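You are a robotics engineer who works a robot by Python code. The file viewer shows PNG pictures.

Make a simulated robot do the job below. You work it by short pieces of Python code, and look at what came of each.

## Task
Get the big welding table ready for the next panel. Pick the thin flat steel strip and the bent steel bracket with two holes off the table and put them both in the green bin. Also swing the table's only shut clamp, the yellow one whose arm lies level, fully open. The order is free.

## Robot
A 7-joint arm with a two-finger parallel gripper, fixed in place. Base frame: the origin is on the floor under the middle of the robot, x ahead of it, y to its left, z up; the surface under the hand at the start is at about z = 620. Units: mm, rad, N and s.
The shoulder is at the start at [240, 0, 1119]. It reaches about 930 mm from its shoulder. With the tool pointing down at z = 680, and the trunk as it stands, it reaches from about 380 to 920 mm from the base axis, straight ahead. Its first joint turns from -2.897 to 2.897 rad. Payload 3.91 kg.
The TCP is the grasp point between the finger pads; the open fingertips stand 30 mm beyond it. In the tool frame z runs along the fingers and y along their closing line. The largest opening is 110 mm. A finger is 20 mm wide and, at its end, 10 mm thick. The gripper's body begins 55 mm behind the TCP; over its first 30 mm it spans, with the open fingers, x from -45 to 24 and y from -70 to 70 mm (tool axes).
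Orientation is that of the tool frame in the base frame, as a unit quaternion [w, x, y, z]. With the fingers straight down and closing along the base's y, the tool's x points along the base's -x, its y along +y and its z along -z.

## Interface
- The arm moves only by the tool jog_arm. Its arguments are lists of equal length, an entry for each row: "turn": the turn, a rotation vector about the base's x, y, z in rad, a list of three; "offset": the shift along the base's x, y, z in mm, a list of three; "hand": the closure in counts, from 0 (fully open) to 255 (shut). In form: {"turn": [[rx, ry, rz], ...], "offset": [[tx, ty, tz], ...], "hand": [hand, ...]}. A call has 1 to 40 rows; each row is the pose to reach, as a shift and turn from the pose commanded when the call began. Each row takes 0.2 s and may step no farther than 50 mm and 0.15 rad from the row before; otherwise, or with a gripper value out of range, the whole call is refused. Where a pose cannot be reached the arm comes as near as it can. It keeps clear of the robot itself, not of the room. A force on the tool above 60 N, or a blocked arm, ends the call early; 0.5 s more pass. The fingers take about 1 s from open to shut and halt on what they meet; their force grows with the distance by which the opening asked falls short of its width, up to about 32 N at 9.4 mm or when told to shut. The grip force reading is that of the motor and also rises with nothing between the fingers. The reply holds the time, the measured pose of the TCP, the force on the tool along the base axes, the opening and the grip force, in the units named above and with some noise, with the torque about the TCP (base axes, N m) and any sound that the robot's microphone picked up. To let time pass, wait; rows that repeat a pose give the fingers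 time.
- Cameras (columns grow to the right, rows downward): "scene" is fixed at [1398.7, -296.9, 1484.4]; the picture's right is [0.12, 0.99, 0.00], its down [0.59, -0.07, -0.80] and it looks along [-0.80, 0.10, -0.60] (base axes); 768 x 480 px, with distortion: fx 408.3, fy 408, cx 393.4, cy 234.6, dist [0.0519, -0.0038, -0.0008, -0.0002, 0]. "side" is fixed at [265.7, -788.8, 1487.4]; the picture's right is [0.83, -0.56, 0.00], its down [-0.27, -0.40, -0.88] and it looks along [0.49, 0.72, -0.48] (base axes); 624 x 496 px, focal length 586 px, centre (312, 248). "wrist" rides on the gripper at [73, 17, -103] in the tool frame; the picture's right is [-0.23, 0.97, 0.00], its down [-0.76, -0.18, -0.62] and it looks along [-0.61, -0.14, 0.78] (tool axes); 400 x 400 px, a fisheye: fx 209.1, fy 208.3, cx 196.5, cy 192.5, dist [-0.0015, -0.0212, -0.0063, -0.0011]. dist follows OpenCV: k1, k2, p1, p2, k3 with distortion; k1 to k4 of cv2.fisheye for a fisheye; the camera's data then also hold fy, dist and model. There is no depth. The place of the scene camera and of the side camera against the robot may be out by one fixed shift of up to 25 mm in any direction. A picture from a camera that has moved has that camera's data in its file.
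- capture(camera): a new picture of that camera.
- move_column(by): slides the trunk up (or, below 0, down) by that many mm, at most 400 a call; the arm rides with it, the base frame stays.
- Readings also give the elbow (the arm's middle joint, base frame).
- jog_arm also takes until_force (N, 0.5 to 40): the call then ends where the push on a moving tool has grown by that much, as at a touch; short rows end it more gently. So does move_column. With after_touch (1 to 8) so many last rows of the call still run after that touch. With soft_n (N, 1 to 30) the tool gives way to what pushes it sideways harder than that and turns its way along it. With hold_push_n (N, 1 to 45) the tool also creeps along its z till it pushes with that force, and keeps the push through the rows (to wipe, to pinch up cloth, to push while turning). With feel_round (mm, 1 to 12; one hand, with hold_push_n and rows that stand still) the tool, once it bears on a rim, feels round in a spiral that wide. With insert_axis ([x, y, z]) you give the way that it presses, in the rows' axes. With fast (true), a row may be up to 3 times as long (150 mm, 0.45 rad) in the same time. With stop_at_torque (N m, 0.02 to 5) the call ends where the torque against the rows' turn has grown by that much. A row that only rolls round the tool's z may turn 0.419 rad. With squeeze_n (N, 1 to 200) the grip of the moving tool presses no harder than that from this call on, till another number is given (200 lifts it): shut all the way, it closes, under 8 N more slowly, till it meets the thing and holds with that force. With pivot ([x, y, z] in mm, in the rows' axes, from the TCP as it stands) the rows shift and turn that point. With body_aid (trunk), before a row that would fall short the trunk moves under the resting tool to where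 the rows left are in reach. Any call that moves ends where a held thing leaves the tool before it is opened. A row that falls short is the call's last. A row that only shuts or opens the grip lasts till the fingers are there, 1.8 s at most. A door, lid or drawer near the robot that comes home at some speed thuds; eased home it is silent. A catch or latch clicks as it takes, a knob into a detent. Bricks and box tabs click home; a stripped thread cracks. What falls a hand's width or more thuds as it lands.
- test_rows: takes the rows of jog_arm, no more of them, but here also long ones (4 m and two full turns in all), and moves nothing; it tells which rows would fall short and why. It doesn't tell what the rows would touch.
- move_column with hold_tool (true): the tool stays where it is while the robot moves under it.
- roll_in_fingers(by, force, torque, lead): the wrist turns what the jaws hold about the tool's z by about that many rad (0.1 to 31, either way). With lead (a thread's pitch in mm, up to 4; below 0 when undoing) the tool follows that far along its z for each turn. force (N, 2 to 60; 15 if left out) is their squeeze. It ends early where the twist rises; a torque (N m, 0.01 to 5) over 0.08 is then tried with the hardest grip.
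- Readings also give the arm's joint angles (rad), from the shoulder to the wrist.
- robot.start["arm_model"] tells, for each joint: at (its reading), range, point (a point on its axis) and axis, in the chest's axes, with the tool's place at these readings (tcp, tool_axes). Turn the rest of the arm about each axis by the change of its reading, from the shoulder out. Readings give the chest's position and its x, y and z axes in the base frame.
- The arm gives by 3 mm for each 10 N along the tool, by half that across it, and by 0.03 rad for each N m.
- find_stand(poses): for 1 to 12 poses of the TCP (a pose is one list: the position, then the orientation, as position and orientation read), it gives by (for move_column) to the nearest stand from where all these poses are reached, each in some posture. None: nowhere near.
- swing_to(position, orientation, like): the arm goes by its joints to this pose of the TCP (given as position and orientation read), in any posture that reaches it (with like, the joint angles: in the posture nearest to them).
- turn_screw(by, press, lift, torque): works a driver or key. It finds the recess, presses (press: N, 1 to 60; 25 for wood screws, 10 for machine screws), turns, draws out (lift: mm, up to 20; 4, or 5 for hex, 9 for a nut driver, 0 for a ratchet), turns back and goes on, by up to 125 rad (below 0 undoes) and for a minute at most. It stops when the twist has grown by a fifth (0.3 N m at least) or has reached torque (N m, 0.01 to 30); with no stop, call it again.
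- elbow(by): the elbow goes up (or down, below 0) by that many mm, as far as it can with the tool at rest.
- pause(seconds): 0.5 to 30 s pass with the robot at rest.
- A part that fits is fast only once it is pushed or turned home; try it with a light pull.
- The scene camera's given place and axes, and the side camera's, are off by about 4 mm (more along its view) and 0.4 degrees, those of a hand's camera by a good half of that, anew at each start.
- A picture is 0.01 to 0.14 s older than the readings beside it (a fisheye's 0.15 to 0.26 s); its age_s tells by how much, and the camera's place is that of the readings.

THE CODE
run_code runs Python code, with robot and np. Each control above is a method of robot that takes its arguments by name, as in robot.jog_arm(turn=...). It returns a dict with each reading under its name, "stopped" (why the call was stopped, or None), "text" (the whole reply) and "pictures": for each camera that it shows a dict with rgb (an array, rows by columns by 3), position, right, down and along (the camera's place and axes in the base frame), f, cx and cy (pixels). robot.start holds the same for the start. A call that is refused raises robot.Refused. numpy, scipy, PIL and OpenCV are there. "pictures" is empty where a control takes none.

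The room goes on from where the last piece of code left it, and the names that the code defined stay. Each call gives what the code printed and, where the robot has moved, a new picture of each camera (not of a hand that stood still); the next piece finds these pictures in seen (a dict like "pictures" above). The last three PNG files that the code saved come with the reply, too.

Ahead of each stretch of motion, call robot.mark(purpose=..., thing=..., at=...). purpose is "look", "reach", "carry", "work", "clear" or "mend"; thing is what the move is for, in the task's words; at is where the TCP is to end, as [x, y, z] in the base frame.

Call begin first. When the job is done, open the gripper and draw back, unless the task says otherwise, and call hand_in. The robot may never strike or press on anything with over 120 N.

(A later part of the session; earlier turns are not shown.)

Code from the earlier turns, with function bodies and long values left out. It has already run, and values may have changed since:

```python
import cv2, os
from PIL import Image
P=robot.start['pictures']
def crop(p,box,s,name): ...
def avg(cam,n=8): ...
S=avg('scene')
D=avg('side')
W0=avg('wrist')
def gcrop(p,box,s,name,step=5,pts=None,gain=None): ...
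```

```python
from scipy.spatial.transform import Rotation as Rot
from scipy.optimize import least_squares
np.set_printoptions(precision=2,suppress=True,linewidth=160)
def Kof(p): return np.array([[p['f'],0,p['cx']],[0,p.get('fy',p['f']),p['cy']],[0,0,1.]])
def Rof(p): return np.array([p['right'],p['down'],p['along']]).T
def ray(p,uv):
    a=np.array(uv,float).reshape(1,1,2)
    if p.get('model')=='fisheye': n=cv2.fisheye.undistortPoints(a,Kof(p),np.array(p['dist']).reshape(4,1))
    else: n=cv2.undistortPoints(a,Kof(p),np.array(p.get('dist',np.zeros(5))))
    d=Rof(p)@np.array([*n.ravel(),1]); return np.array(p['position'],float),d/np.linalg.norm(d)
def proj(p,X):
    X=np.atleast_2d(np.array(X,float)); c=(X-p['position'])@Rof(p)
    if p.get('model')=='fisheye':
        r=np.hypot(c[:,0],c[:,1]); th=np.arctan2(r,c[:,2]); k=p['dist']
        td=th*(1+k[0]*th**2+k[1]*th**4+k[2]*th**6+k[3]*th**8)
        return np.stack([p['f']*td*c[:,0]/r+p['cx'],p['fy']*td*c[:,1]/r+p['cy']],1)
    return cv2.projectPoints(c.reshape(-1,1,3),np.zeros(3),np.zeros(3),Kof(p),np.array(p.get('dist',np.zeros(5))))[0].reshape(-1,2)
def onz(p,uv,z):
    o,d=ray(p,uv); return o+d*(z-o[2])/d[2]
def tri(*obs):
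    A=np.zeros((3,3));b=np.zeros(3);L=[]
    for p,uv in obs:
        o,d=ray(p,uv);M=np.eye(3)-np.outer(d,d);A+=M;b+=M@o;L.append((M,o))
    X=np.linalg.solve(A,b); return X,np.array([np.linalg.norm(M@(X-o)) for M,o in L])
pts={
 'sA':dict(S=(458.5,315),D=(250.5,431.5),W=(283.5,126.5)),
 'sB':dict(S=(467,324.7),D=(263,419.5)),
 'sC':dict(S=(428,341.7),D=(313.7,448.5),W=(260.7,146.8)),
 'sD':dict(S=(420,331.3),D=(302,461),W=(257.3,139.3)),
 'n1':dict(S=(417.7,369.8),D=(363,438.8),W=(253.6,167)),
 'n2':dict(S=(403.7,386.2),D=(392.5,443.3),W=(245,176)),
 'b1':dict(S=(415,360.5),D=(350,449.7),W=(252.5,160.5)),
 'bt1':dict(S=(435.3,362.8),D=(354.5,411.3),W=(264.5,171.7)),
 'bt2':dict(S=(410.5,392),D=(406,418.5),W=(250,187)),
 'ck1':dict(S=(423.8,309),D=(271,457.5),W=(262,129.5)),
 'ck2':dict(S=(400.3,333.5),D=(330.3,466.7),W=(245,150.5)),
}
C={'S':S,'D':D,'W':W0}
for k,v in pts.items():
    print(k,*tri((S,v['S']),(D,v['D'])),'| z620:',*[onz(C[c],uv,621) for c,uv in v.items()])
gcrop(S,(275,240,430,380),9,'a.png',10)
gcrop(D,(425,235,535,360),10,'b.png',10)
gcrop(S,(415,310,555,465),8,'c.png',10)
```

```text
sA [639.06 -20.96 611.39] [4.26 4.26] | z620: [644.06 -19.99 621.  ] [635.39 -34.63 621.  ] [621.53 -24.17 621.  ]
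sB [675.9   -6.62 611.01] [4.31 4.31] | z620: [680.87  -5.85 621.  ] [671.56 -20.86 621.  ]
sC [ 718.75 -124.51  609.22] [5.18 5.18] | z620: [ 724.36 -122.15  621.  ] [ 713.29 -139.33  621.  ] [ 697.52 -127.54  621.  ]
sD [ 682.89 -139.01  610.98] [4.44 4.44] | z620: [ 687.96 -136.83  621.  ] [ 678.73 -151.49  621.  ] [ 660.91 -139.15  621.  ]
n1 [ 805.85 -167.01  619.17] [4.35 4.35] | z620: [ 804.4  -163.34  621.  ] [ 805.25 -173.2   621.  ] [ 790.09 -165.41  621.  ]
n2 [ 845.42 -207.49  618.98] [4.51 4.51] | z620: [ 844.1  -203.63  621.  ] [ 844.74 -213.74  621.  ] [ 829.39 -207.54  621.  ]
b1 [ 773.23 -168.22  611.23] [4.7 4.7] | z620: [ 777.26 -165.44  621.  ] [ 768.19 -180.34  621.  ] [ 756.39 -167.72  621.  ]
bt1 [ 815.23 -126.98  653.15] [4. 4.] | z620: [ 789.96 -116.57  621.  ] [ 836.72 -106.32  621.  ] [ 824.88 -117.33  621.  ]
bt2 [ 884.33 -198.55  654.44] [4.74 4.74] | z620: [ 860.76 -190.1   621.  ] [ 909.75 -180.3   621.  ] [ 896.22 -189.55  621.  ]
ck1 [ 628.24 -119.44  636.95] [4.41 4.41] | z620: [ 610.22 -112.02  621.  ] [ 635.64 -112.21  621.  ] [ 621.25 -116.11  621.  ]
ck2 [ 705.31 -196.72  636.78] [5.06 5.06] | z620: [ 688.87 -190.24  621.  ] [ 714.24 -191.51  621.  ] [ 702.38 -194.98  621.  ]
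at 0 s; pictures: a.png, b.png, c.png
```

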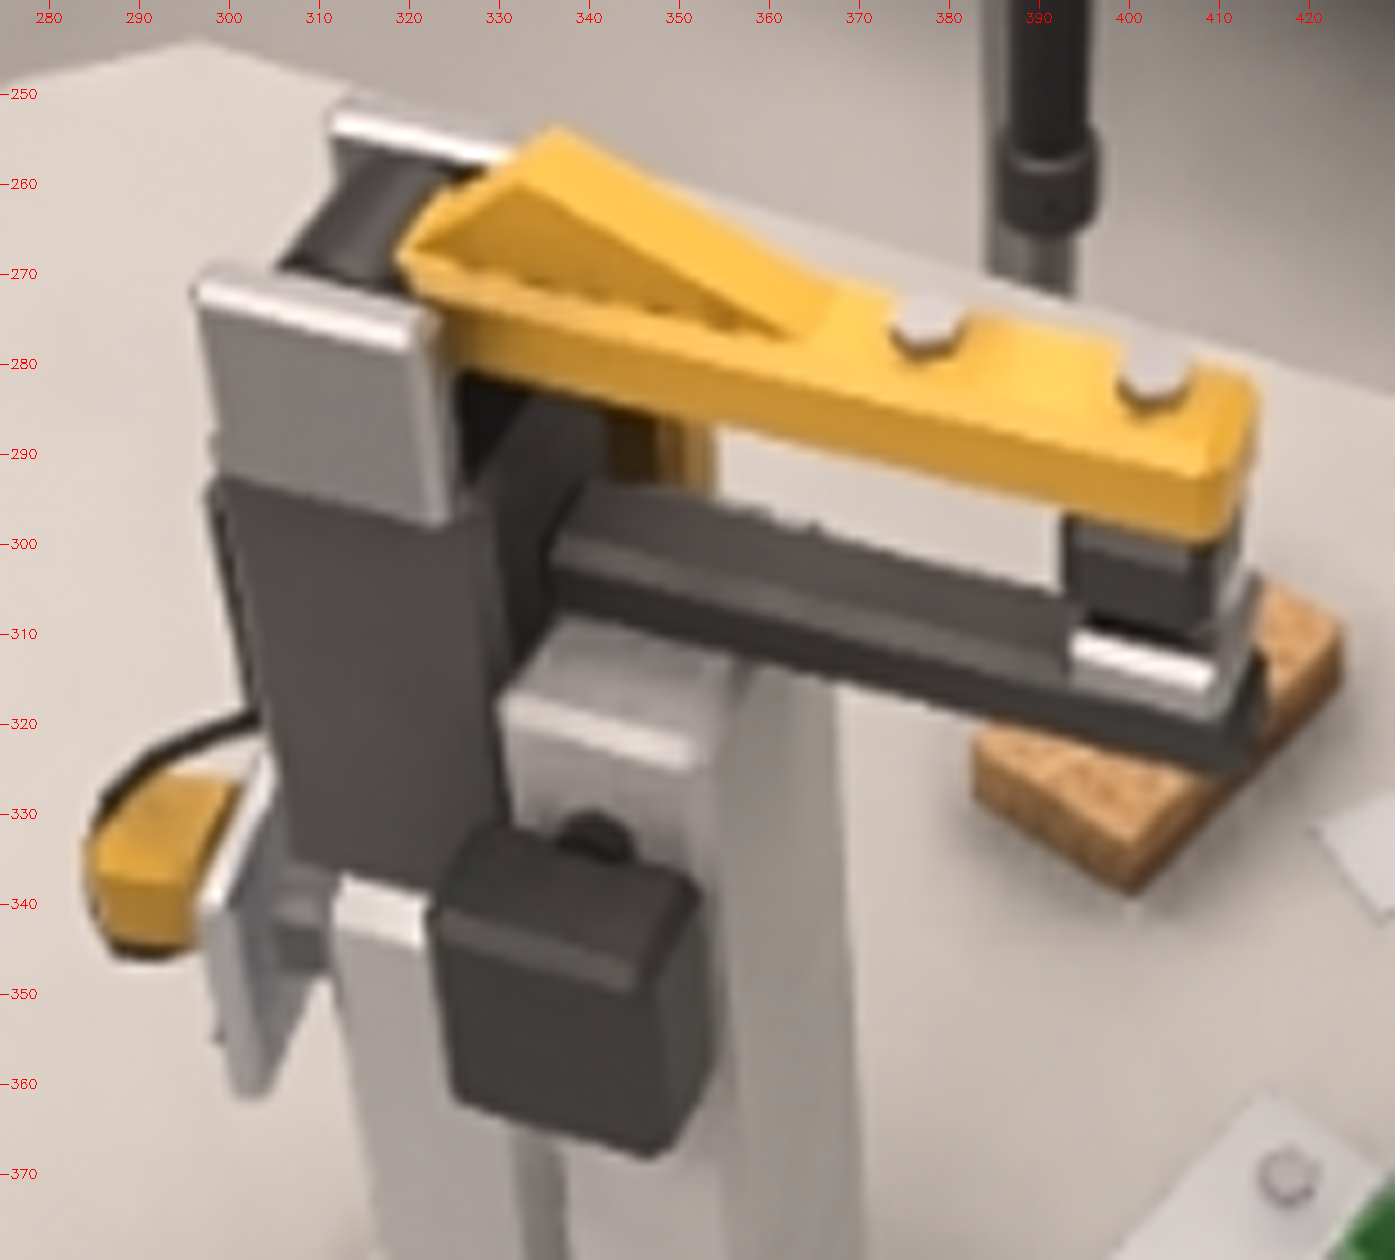

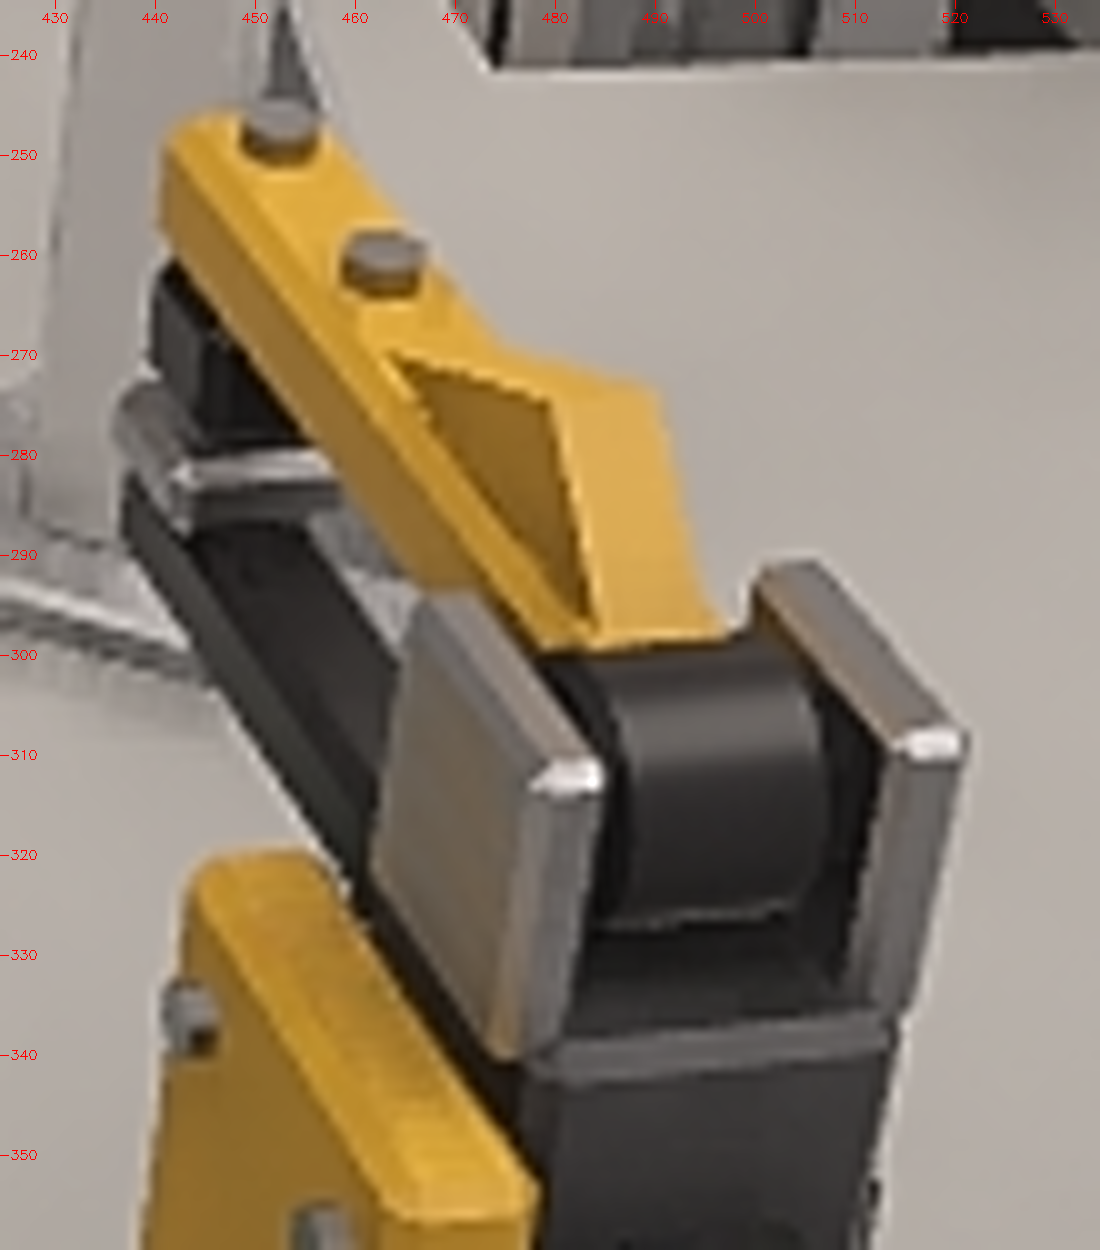

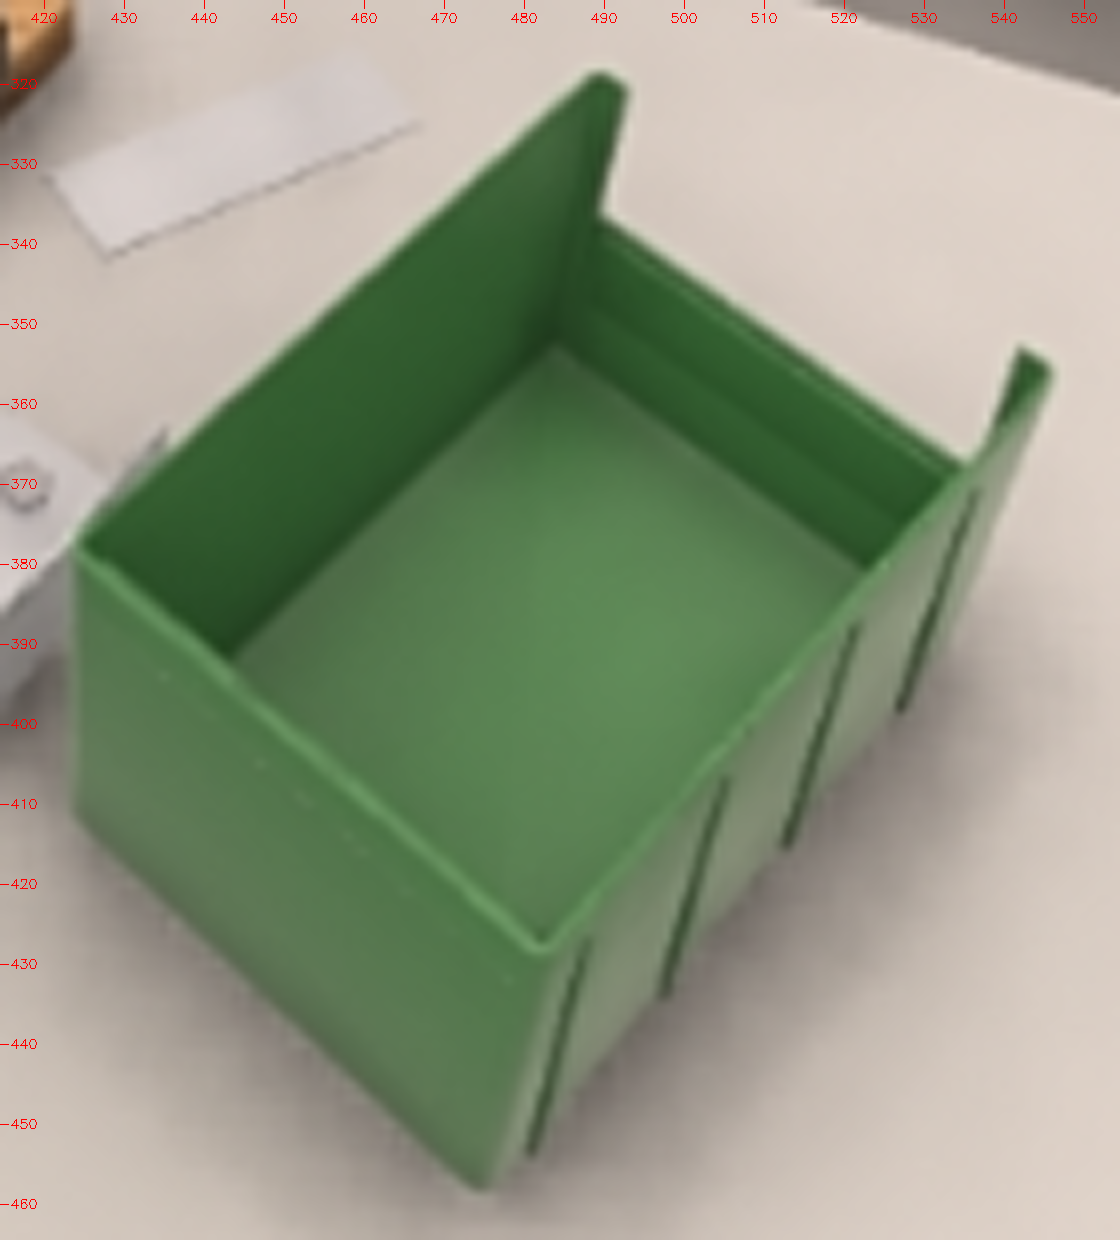

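```python
q0=robot.start['orientation']; p0=np.array(robot.start['position'])
def q2R(q): return Rot.from_quat([q[1],q[2],q[3],q[0]])
def R2q(R):
    q=R.as_quat(); return [float(q[3]),float(q[0]),float(q[1]),float(q[2])]
R0=q2R(q0)
tips=np.array([[sx*10,sy*y,30] for sx in(-1,1) for sy in (-1,1) for y in (55,65)])
T=p0+R0.apply(tips)
gcrop(D,(20,80,180,305),6,'a.png',10,pts=proj(D,T))
gcrop(S,(290,0,400,80),12,'b.png',10,pts=proj(S,T))
gcrop(D,(280,300,530,496),6,'c.png',10)
print(proj(D,T),proj(S,T),proj(W0,T))
```

```text
[[128.58 275.47]
 [132.89 280.94]
 [ 88.65 224.8 ]
 [ 85.59 220.91]
 [103.58 283.02]
 [107.58 288.73]
 [ 66.6  230.3 ]
 [ 63.78 226.27]] [[305.01  57.62]
 [300.6   57.72]
 [352.77  56.44]
 [357.04  56.32]
 [305.37  55.44]
 [301.03  55.54]
 [352.36  54.3 ]
 [356.57  54.19]] [[132.21 186.29]
 [121.74 188.54]
 [269.93 159.79]
 [282.23 157.72]
 [122.28 166.07]
 [111.48 168.92]
 [268.65 135.79]
 [281.75 133.83]]
at 0 s; pictures: a.png, b.png, c.png
```

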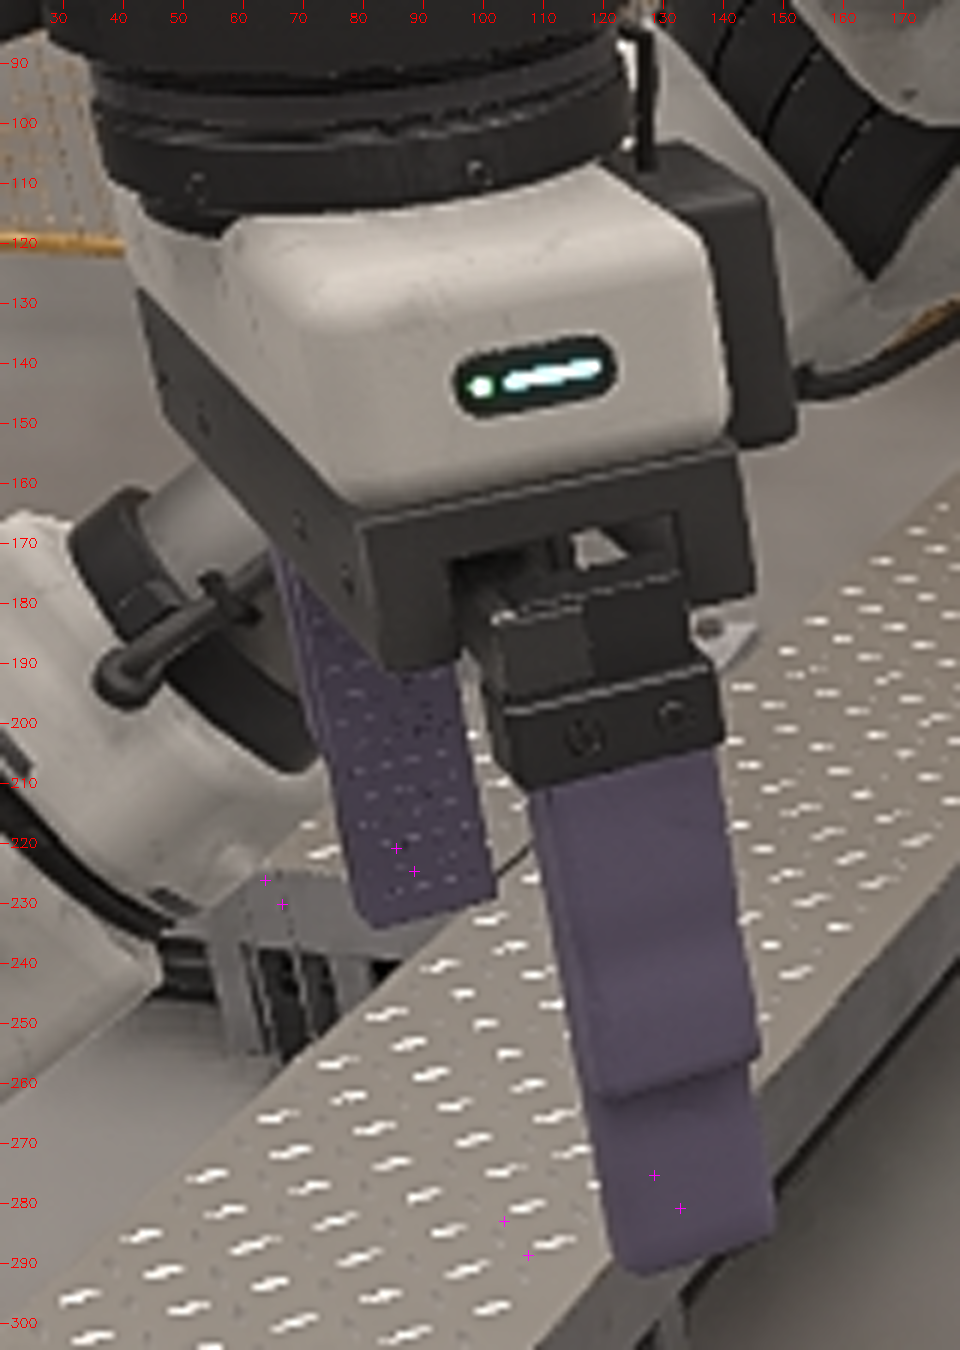

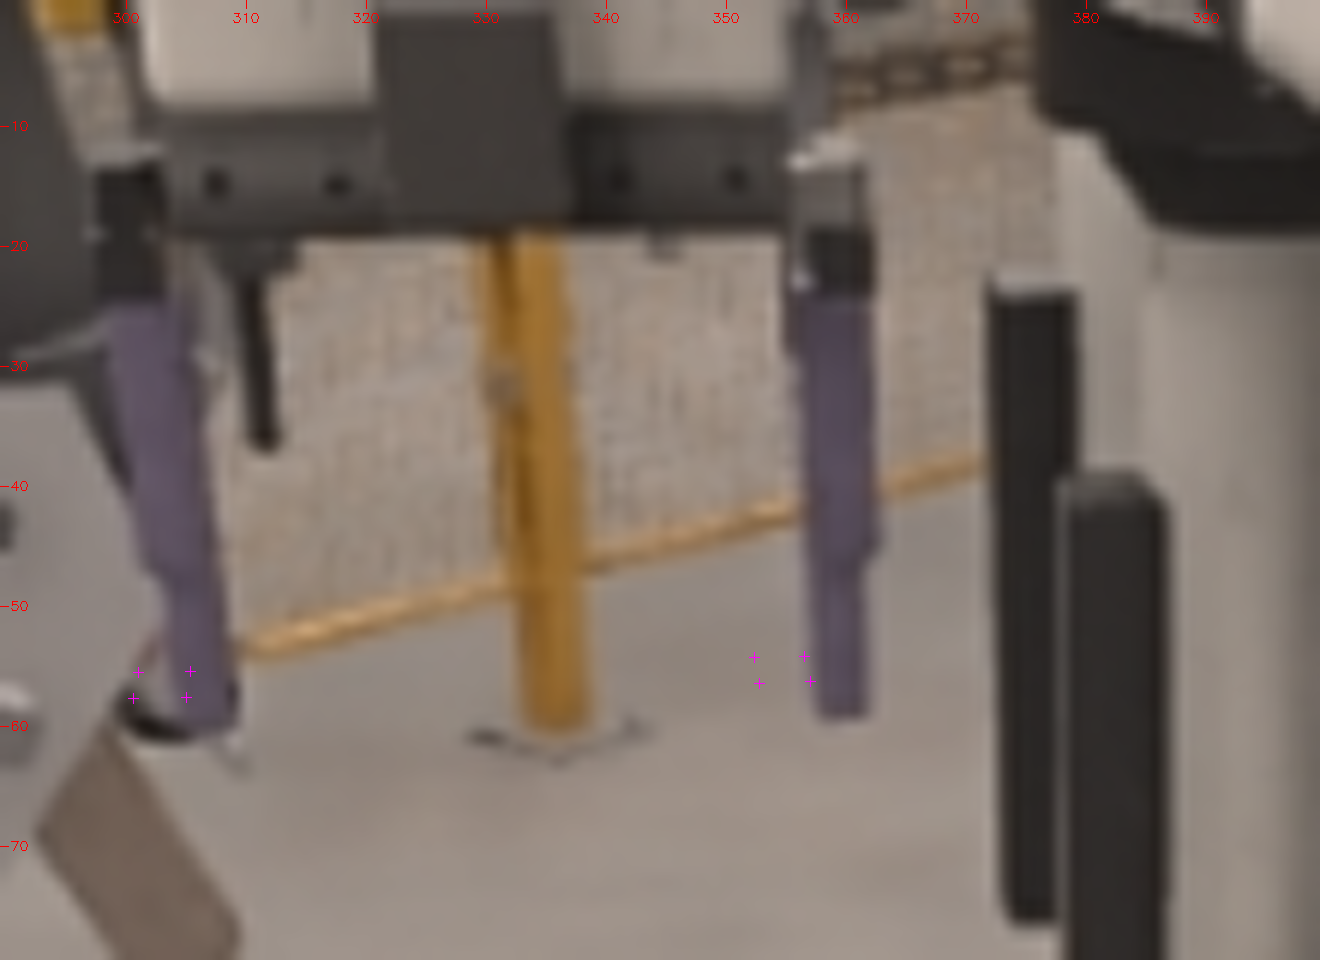

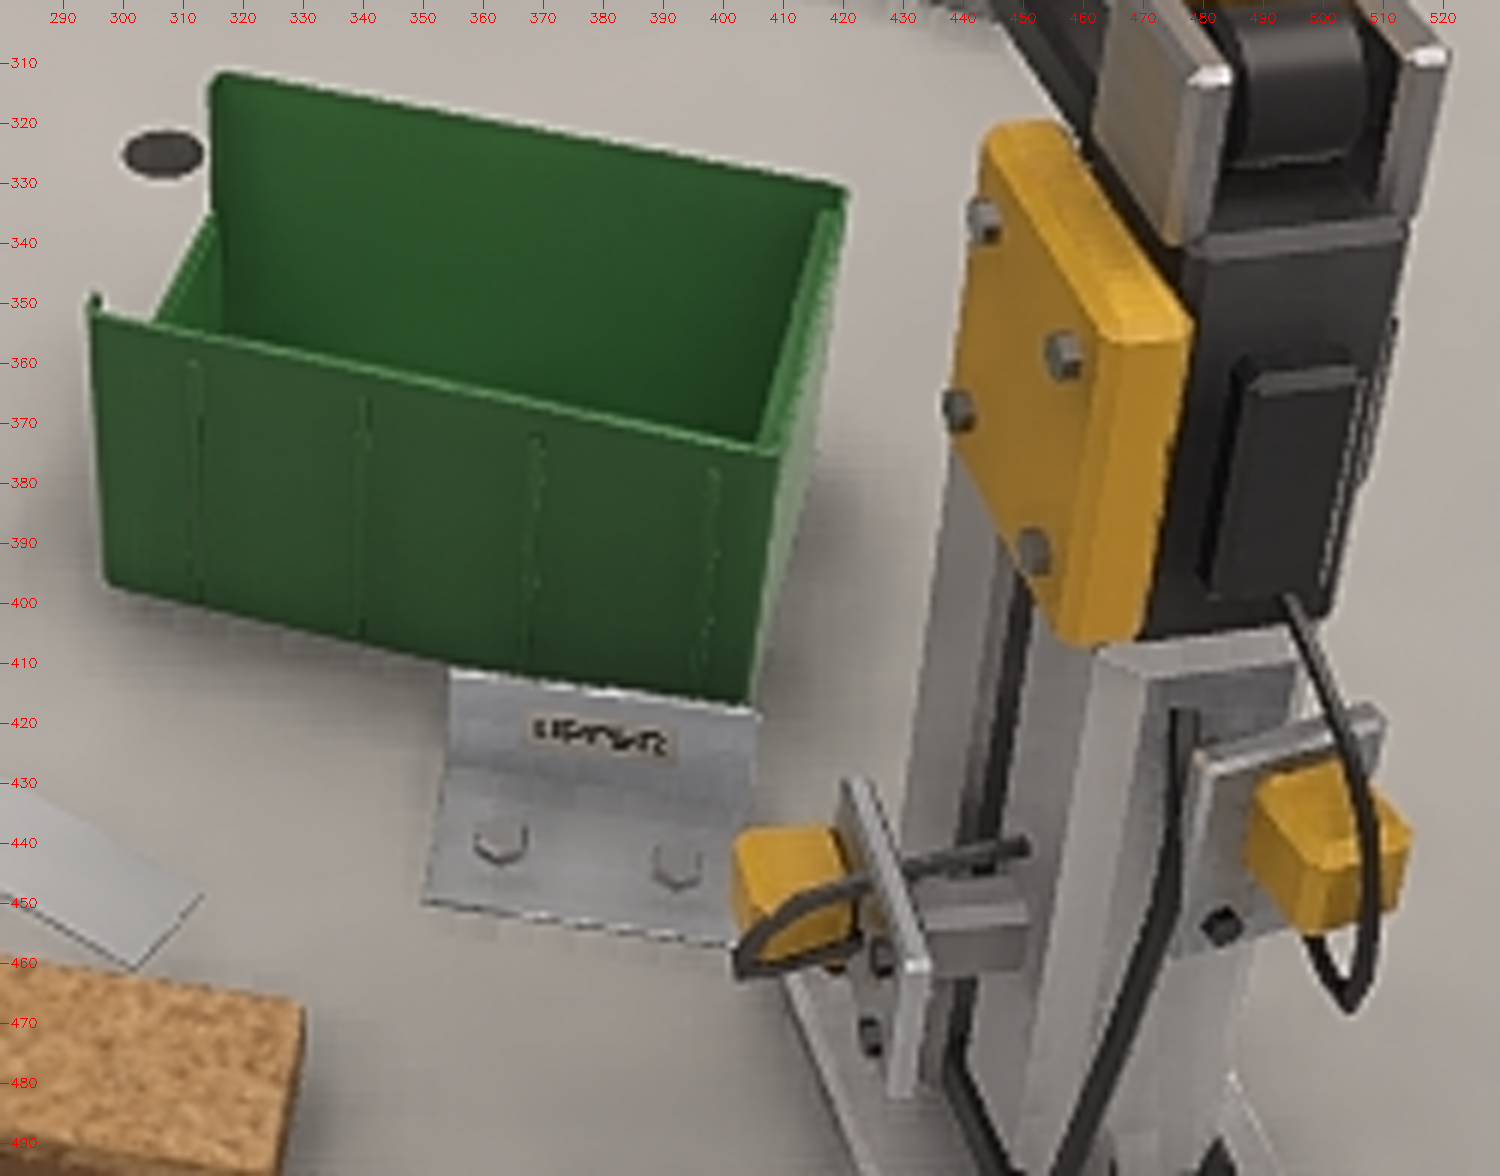

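```python
pts.update({
 'bolt1':dict(S=(402.6,280.4),D=(452.6,246.4)),
 'bolt2':dict(S=(377.5,274.9),D=(463,259.4)),
 'ridgeN':dict(S=(336.5,253.7),D=(479.8,274.6)),
 'ridgeF':dict(S=(332.2,260),D=(490,273.6)),
 'bin1':dict(S=(489.5,318.5),D=(294.5,351.5)),
 'bin2':dict(S=(423.7,377.7),D=(409,375.3),W=(260.7,202.5)),
 'bin3':dict(S=(482.3,428.5),D=(421,330.5)),
 'bin4':dict(S=(546,355.5),D=(316,311.3)),
 'hole':dict(S=(591.5,404.8),D=(306.7,325.1)),
 'chkNb':dict(S=(311.7,252),D=(481,311.3)),
 'chkFb':dict(S=(297,270.5),D=(517.5,308)),
 'chkFf':dict(S=(322.5,275.3),D=(503,290.8)),
})
known=[('D',T[1],(149,284.5)),('D',T[5],(123.5,292.6)),('D',T[2],(102.7,229.3)),('D',T[6],(80.8,234.8)),
       ('S',T[0],(309.3,60.6)),('S',T[1],(304.8,60.8)),('S',T[2],(357.4,59.4)),('S',T[3],(361.8,59.3))]
Wpose={'W':(p0,R0)}
def corr(p,dt,dr):
    p=dict(p); R=Rot.from_rotvec(dr)
    p['position']=np.array(p['position'])+dt
    for k in('right','down','along'): p[k]=R.apply(p[k])
    return p
def cams(x):
    out={}
    for k,p in C.items():
        if k[0]=='S': out[k]=corr(p,x[0:3]+x[3:6],x[6:9])
        elif k[0]=='D': out[k]=corr(p,x[0:3]+x[9:12],x[12:15])
        else:
            R=Wpose[k][1]; out[k]=corr(p,R.apply(x[15:18]),R.apply(x[18:21]))
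    return out
sig=np.array([14]*3+[3]*3+[.005]*3+[3]*3+[.005]*3+[1.7]*3+[.003]*3)
flat=['sA','sB','sC','sD','hole']
zt_prior=[620,5]
def bundle(verbose=True):
    names=list(pts)
    X0=np.array([tri(*[(C[c],uv) for c,uv in pts[n].items()])[0] for n in names])
    def res(x):
        cc=cams(x); X=x[22:].reshape(-1,3); r=[x[:21]/sig,[(x[21]-zt_prior[0])/zt_prior[1]]]
        for n,P_ in zip(names,X):
            for c,uv in pts[n].items(): r.append((proj(cc[c],P_)[0]-uv)/0.6)
            if n in flat: r.append([(P_[2]-x[21]-(0 if n.startswith('hole') else 1))/0.7])
        for c,P_,uv in known: r.append((proj(cc[c],P_)[0]-uv)/0.8)
        return np.concatenate(r)
    s=least_squares(res,np.r_[np.zeros(21),620,X0.ravel()],x_scale=np.r_[sig,np.ones(1+X0.size)*5],loss='soft_l1')
    x=s.x; X=dict(zip(names,x[22:].reshape(-1,3)))
    if verbose:
        print(s.cost,x[:21]/sig,x[21],x[:3])
        cc=cams(x)
        for n in names: print(n,X[n],[f"{c}:{np.linalg.norm(proj(cc[c],X[n])[0]-uv):.1f}" for c,uv in pts[n].items()])
    return x,X,cams(x)
xb,X,CC=bundle()
```

```text
13.626628513466335 [-0.77 -0.04  0.4  -0.24 -0.15 -0.06  0.17 -0.25  1.71  0.1   0.14  0.14  0.68  0.4   0.17 -0.51 -0.36 -0.27  0.26 -1.29  0.9 ] 617.6402739794507 [-10.85  -0.61   5.6 ]
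sA [626.33 -24.   618.92] ['S:0.4', 'D:0.4', 'W:0.4']
sB [662.83  -9.54 618.82] ['S:0.3', 'D:0.3']
sC [ 705.86 -128.04  618.38] ['S:0.6', 'D:0.3', 'W:0.4']
sD [ 670.16 -141.37  618.63] ['S:0.2', 'D:0.2', 'W:0.7']
n1 [ 793.26 -168.78  626.33] ['S:0.0', 'D:0.1', 'W:0.2']
n2 [ 833.02 -209.15  625.84] ['S:0.2', 'D:0.1', 'W:0.4']
b1 [ 761.01 -170.27  618.87] ['S:0.1', 'D:0.2', 'W:0.5']
bt1 [ 802.45 -129.01  660.67] ['S:0.1', 'D:0.1', 'W:0.1']
bt2 [ 871.74 -199.66  660.91] ['S:0.3', 'D:0.5', 'W:0.6']
ck1 [ 615.65 -122.79  645.34] ['S:0.2', 'D:0.2', 'W:0.3']
ck2 [ 693.22 -199.5   644.45] ['S:0.3', 'D:0.1', 'W:0.3']
bolt1 [ 911.21 -227.74 1039.1 ] ['S:0.0', 'D:0.0']
bolt2 [ 893.54 -266.64 1038.98] ['S:0.1', 'D:0.0']
ridgeN [ 854.52 -331.65 1057.57] ['S:0.3', 'D:0.3']
ridgeF [ 869.05 -338.19 1057.2 ] ['S:0.1', 'D:0.0']
bin1 [751.99   7.35 741.78] ['S:0.1', 'D:0.1']
bin2 [ 893.17 -176.85  742.29] ['S:0.1', 'D:0.3', 'W:1.7']
bin3 [1009.71  -87.53  742.99] ['S:0.1', 'D:0.1']
bin4 [867.23  97.14 742.49] ['S:0.1', 'D:0.1']
hole [917.17 209.28 617.41] ['S:0.4', 'D:0.4']
chkNb [ 814.39 -374.77 1034.03] ['S:1.0', 'D:0.6']
chkFb [ 861.44 -397.55 1034.13] ['S:0.5', 'D:0.4']
chkFf [ 879.41 -356.58 1034.31] ['S:0.4', 'D:0.4']
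at 0 s; pictures: none, as the robot has not moved
```

```python
last=robot.start
def Rdown(ang_deg,tilt_deg=0):
    a=np.radians(ang_deg); x=np.array([np.cos(a),np.sin(a),0]); z=np.array([0,0,-1.]); y=np.cross(z,x)
    R=Rot.from_matrix(np.array([x,y,z]).T)
    return R*Rot.from_rotvec([0,np.radians(tilt_deg),0])
def cur(): return np.array(last['position'],float),q2R(last['orientation'])
def cnt(w): return int(round(np.clip(255*(1-w/110),0,255)))
hand_now=0
def plan(way,vmax=42,wmax=0.125,ease=True,nmin=2):
    """way: list of (pos,R,hand); smooth path through them"""
    from scipy.interpolate import PchipInterpolator
    from scipy.spatial.transform import Slerp
    p,R=cur()
    Ps=np.array([p]+[np.array(w[0],float) for w in way]); Rs=Rot.concatenate([R]+[w[1] for w in way]); H=[hand_now]+[w[2] for w in way]
    seg=[max(np.linalg.norm(Ps[i+1]-Ps[i])/vmax,(Rs[i+1]*Rs[i].inv()).magnitude()/wmax,1e-3) for i in range(len(way))]
    s=np.r_[0,np.cumsum(seg)]
    f=PchipInterpolator(s,Ps) if len(s)>2 else (lambda t:Ps[0]+np.outer(t/s[-1],Ps[1]-Ps[0]))
    n=max(nmin,int(np.ceil(s[-1]))+(2 if ease else 0))
    while True:
        v=np.ones(n)
        if ease and n>=4: v[0]=v[-1]=.33; v[1]=v[-2]=.7
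        t=np.minimum(np.cumsum(v)/v.sum()*s[-1],s[-1])
        PP=f(t); RR=Slerp(s,Rs)(t)
        dp=np.linalg.norm(np.diff(np.vstack([p,PP]),axis=0),axis=1).max()
        RA=Rot.concatenate([R,RR]); dr=(RA[1:]*RA[:-1].inv()).magnitude().max()
        if dp<49 and dr<0.145: break
        n+=1
    return dict(turn=(RR*R.inv()).as_rotvec().tolist(),offset=(PP-p).tolist(),hand=[int(round(h)) for h in np.interp(t,s,H)])
def run(rows,**kw):
    global last,hand_now
    last=robot.jog_arm(**rows,**kw); hand_now=rows['hand'][-1]
    print(last['text']); return last
sc=np.mean([X[k] for k in('sA','sB','sC','sD')],0)
for ang in (110,290):
    rows=plan([([sc[0],sc[1],740],Rdown(ang),cnt(64))])
    print(ang,len(rows['hand']),robot.test_rows(**rows)['text'])
bc=np.mean([X[f'bin{i}'] for i in(1,2,3,4)],0); print(sc,bc)
def test(way):
    p,R=cur()
    return robot.test_rows(turn=[(w[1]*R.inv()).as_rotvec().tolist() for w in way],offset=[(np.array(w[0])-p).tolist() for w in way],hand=[0]*len(way))
print(test([([sc[0],sc[1],740],Rdown(110)),([sc[0],sc[1],648],Rdown(110)),([sc[0],sc[1],800],Rdown(110)),([bc[0],bc[1],800],Rdown(127)),([bc[0],bc[1],655],Rdown(127)),([bc[0],bc[1],800],Rdown(127)),([800,-200,800],Rdown(225,-15)),([825,-175,655],Rdown(225,-15))]))
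print(Rdown(225,-15).as_matrix())
print(robot.find_stand(poses=[[sc[0],sc[1],648]+R2q(Rdown(110)),[bc[0],bc[1],655]+R2q(Rdown(127)),[825,-175,655]+R2q(Rdown(225,-15))])['text'])
```

```text
110 18 would fall short: row 17, 18 (row 17: joint 7 at its end (1 is at the shoulder); short by 10.0 mm and 0.017 rad; another posture of the arm reaches the last pose; with body_aid the robot looks for a place from which the rows are in reach)
290 18 every row is in reach
[666.29 -75.74 618.69] [880.52 -39.97 742.39]
{'stopped': None, 'text': 'would fall short: row 1, 2, 3, 4, 5, 6, 7 (row 1: joint 7 at its end (1 is at the shoulder); short by 22.0 mm and 0.052 rad; another posture of the arm reaches the last pose; with body_aid the robot looks for a place from which the rows are in reach)', 'would fall short': 'row 1, 2, 3, 4, 5, 6, 7 (row 1: joint 7 at its end (1 is at the shoulder); short by 22.0 mm and 0.052 rad; another posture of the arm reaches the last pose; with body_aid the robot looks for a place from which the rows are in reach)', 'pictures': {}}
[[-0.68 -0.71  0.18]
 [-0.68  0.71  0.18]
 [-0.26  0.   -0.97]]
by: -200.0
at 0 s; pictures: scene, wrist, side
```

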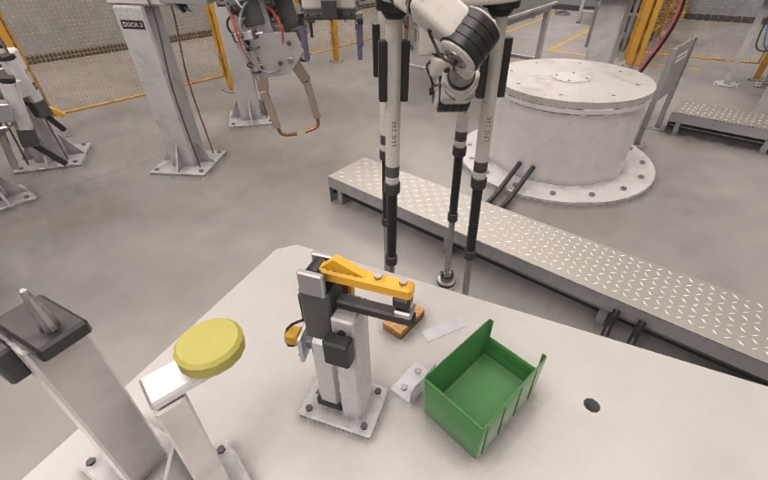

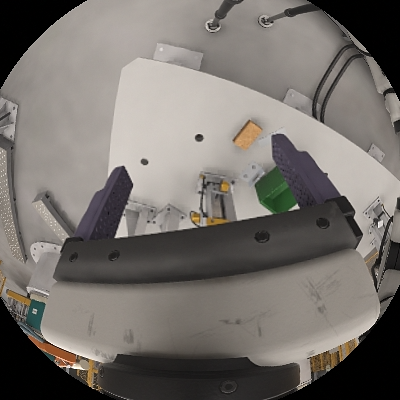

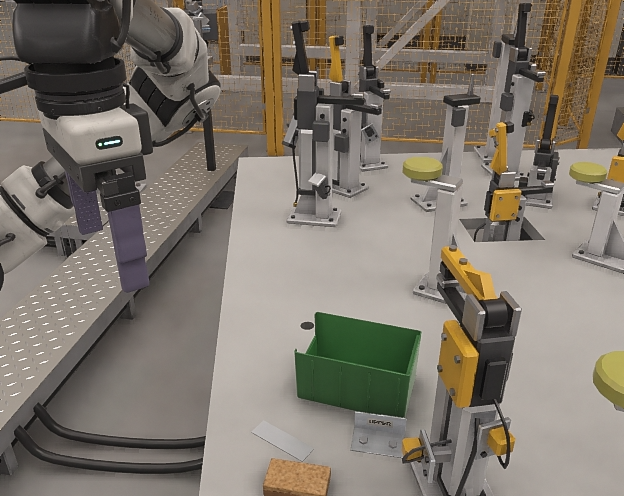

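```python
u=(X['bolt1']-X['bolt2']); u[2]=0; u/=np.linalg.norm(u); h=np.array([u[1],-u[0],0]); ez=np.array([0,0,1.])
print(u,h)
piv=np.array([847,-366,1013.])
def Rcl(a_deg,sg=1):
    a=np.radians(a_deg); x=sg*(np.cos(a)*u+np.sin(a)*ez); z=h; return Rot.from_matrix(np.array([x,np.cross(z,x),z]).T)
def Pcl(a_deg,r=115): a=np.radians(a_deg); return piv+r*(np.cos(a)*u+np.sin(a)*ez)
W1=[([sc[0],sc[1],740],Rdown(290)),([sc[0],sc[1],648],Rdown(290)),([sc[0],sc[1],800],Rdown(290)),([bc[0],bc[1],800],Rdown(307)),([bc[0],bc[1],655],Rdown(307)),([bc[0],bc[1],800],Rdown(307)),([800,-200,800],Rdown(225,-15)),([825,-175,655],Rdown(225,-15)),([800,-200,800],Rdown(225,-15)),([bc[0],bc[1],800],Rdown(217,-15)),([bc[0],bc[1],655],Rdown(217,0)),([bc[0],bc[1],800],Rdown(217,0))]
print(test(W1)['text'])
for sg in(1,-1):
    print(sg,test(W1+[(Pcl(0)-120*h,Rcl(0,sg))]+[(Pcl(a),Rcl(a,sg)) for a in(0,30,60,90,120)])['text'])
AM=robot.start['arm_model']
def fk(q,chest):
    Tm=np.eye(4); pts_=[]
    for i in range(7):
        pt=np.array(AM['point'][i]); ax=np.array(AM['axis'][i])
        pts_.append(Tm[:3,:3]@pt+Tm[:3,3])
        R=Rot.from_rotvec(ax/np.linalg.norm(ax)*(q[i]-AM['at'][i])).as_matrix(); M=np.eye(4); M[:3,:3]=R; M[:3,3]=pt-R@pt; Tm=Tm@M
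    pts_.append(Tm[:3,:3]@AM['tcp']+Tm[:3,3])
    return np.array(pts_)+chest,Tm[:3,:3]@np.array(AM['tool_axes']).T
print(fk(np.zeros(7),np.zeros(3)))
print(robot.find_stand(poses=[list(map(float,w[0]))+R2q(w[1]) for w in W1])['text'])
```

```text
[0.41 0.91 0.  ] [ 0.91 -0.41  0.  ]
every row is in reach
1 would fall short: row 13, 14, 15, 16, 17, 18 (row 13: joint 2, 5 at its end (1 is at the shoulder); short by 58.0 mm and 0.576 rad; another posture of the arm reaches the last pose; with body_aid the robot looks for a place from which the rows are in reach)
-1 would fall short: row 13, 14, 15, 16, 17, 18 (row 13: joint 5 at its end (1 is at the shoulder); short by 46.0 mm and 0.262 rad; another posture of the arm reaches the last pose; with body_aid the robot looks for a place from which the rows are in reach)
(array([[ 100.  ,    0.  ,  100.  ],
       [ 100.  ,    0.  ,   -0.  ],
       [  99.99,   -0.02, -108.  ],
       [ 135.26,    0.01, -360.05],
       [ 100.04,   -0.01, -475.27],
       [  99.98,   -0.03, -720.05],
       [ 100.04,    0.01, -790.05],
       [  99.96,   -0.04, -925.05]]), array([[-1.,  0., -0.],
       [ 0.,  1.,  0.],
       [ 0.,  0., -1.]]))
by: -200.0
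at 0 s; pictures: scene, wrist, side
```

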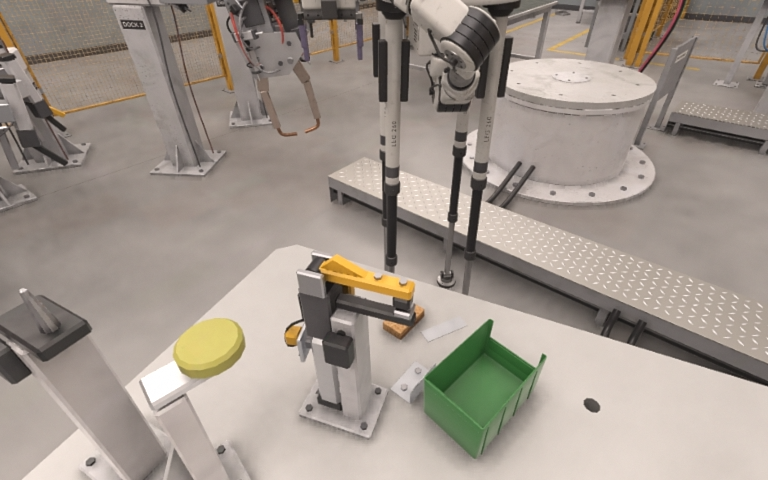

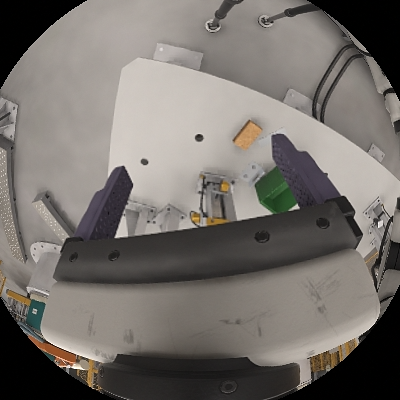

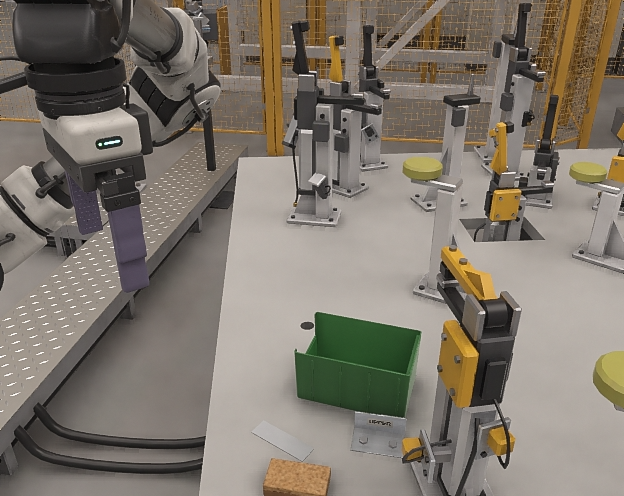

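```python
robot.mark(purpose='reach',thing='thin flat steel strip',at=[float(sc[0]),float(sc[1]),649.])
run(plan([([sc[0]-8,sc[1]-6,790],Rdown(290),cnt(66)),([sc[0],sc[1],710],Rdown(290),cnt(66))]))
def snap(name,n=4):
    p=avg('wrist',n); C[name]=p; Wpose[name]=cur(); return p
W1p=snap('W1')
cc=cams(xb)
gcrop(W1p,(110,20,310,220),6,'a.png',10,pts=proj(cc['W1'],[X[k] for k in('sA','sB','sC','sD','ck1')]))
```

```text
t: 4.5
position: [664.3, -74.6, 708.5]
orientation: [0.002, 0.819, -0.573, 0.0]
wrist_force: [0.6, 0.2, -0.1]
torque: [0.0, 0.01, -0.02]
gripper_width: 66.2
grip_force: 0.0
joint angles: [-0.806, 1.356, 1.965, 1.895, 1.913, 1.279, 0.038]
elbow: [504.1, 230.7, 1030.6]
joints allow a turn about the tool's z of: [2.967, -3.665]
trunk travel left (down, up): [-634.0, 48.0]
chest position: [140.1, -0.8, 1119.9]
chest axes: [[1.0, 0.0, 0.0001], [0.0, 1.0, 0.0], [-0.0001, 0.0, 1.0]]
at 4 s; pictures: scene, wrist, side, a.png
```

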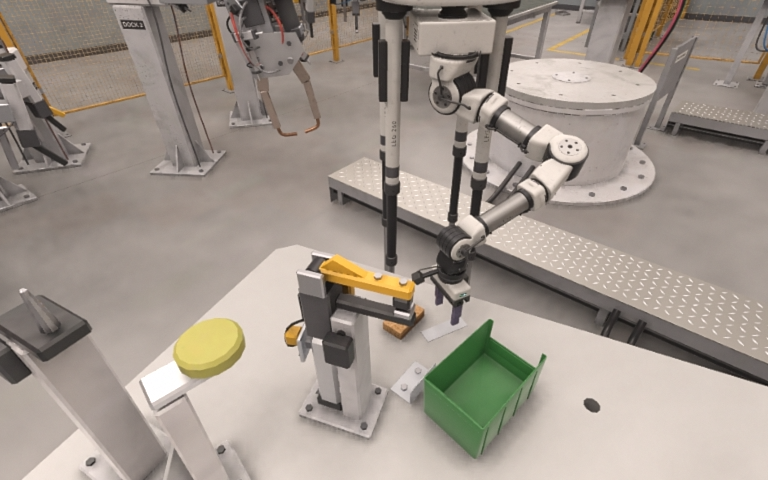

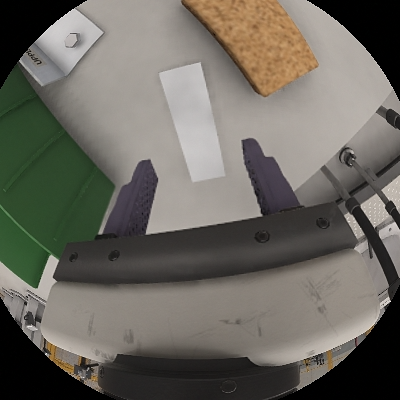

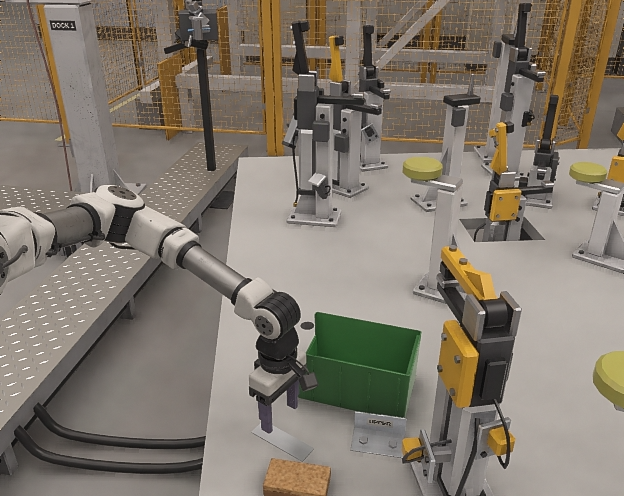

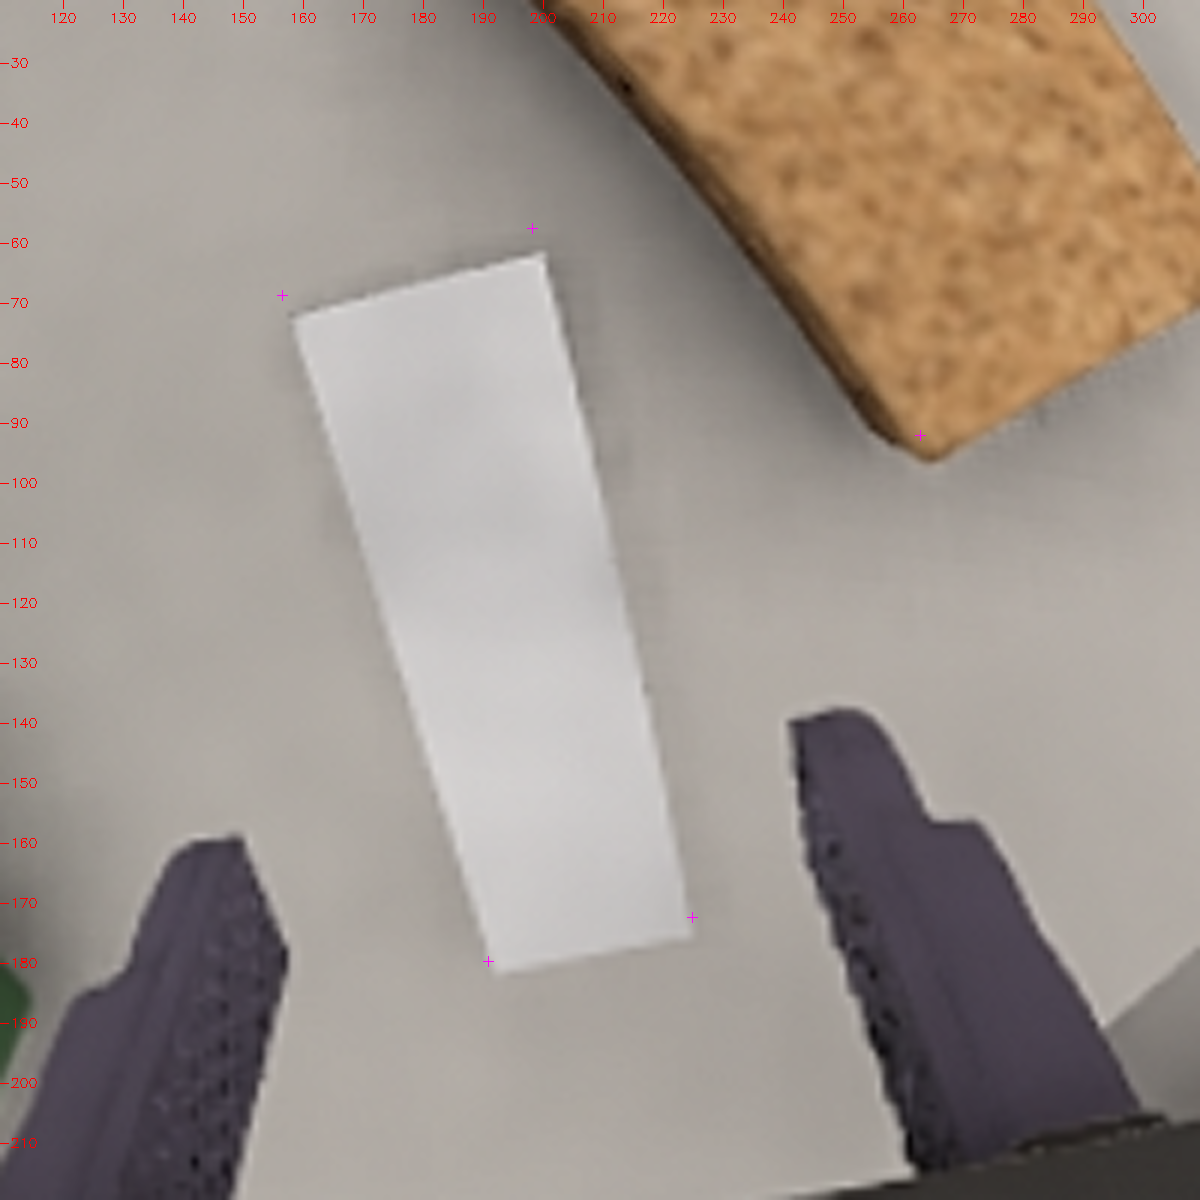

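```python
pts['sA']['W1']=(225,175.7); pts['sB']['W1']=(192,182); pts['sC']['W1']=(158.2,72.3); pts['sD']['W1']=(200.2,61.6); pts['ck1']['W1']=(265,96.5)
p,R=cur()
for t,uv in (((10,33.1,30),(240.8,139.6)),((10,-33.1,30),(149.7,158.7))):
    known.append(('W1',p+R.apply(t),uv)); print(proj(cc['W1'],p+R.apply(t)),uv)
xb,X,CC=bundle()
S1=avg('scene'); D1=avg('side'); C['S1']=S1; C['D1']=D1; CC=cams(xb)
tp=p+R.apply([[sx*10,sy*y,30] for sx in(-1,1) for sy in (-1,1) for y in (33,43)]+[[73,17,-103],[24,60,-55],[24,-60,-55],[-24,60,-55],[-24,-60,-55]])
gcrop(W1p,(0,0,130,110),9,'a.png',10,pts=proj(CC['W1'],[X[k] for k in('b1','bt1','n1')]))
gcrop(D1,(220,280,340,465),7,'b.png',10,pts=proj(CC['D1'],tp))
gcrop(S1,(395,215,500,345),10,'c.png',10,pts=proj(CC['S1'],tp))
```

```text
[[239.6  133.13]] (240.8, 139.6)
[[149.13 152.6 ]] (149.7, 158.7)
17.930234976772574 [-0.73 -0.09  0.43 -0.17 -0.23 -0.19  0.16 -0.24  1.52  0.04  0.21  0.28  0.57  0.82  0.18  1.88 -0.18  1.24  0.32 -2.43  1.05] 615.4298982196516 [-10.29  -1.33   6.01]
sA [626.11 -22.97 616.66] ['S:0.7', 'D:0.3', 'W:0.4', 'W1:0.2']
sB [662.17  -9.51 616.58] ['S:0.3', 'D:0.5', 'W1:0.2']
sC [ 705.04 -127.99  616.22] ['S:0.6', 'D:0.2', 'W:0.4', 'W1:0.0']
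sD [ 669.08 -141.17  616.47] ['S:0.3', 'D:0.4', 'W:0.7', 'W1:0.1']
n1 [ 792.61 -168.82  624.31] ['S:0.0', 'D:0.1', 'W:0.3']
n2 [ 832.41 -209.3   623.81] ['S:0.2', 'D:0.1', 'W:0.3']
b1 [ 760.3  -170.29  616.88] ['S:0.1', 'D:0.2', 'W:0.5']
bt1 [ 801.84 -128.97  658.68] ['S:0.1', 'D:0.1', 'W:0.1']
bt2 [ 871.22 -199.84  658.92] ['S:0.3', 'D:0.5', 'W:0.6']
ck1 [ 614.45 -122.88  643.93] ['S:0.3', 'D:0.2', 'W:0.3', 'W1:0.1']
ck2 [ 692.42 -199.54  642.62] ['S:0.2', 'D:0.1', 'W:0.2']
bolt1 [ 910.87 -228.16 1038.05] ['S:0.1', 'D:0.1']
bolt2 [ 893.17 -267.13 1037.99] ['S:0.1', 'D:0.1']
ridgeN [ 854.12 -332.23 1056.75] ['S:0.3', 'D:0.3']
ridgeF [ 868.64 -338.79 1056.36] ['S:0.0', 'D:0.0']
bin1 [751.46   7.65 740.01] ['S:0.2', 'D:0.1']
bin2 [ 892.7  -177.03  740.44] ['S:0.1', 'D:0.3', 'W:1.8']
bin3 [1009.47  -87.53  740.81] ['S:0.1', 'D:0.1']
bin4 [866.9   97.67 740.41] ['S:0.1', 'D:0.1']
hole [916.94 210.06 615.14] ['S:0.5', 'D:0.6']
chkNb [ 813.97 -375.36 1033.27] ['S:1.0', 'D:0.6']
chkFb [ 861.01 -398.2  1033.31] ['S:0.5', 'D:0.4']
chkFf [ 878.99 -357.2  1033.42] ['S:0.4', 'D:0.4']
at 4 s; pictures: a.png, b.png, c.png
```

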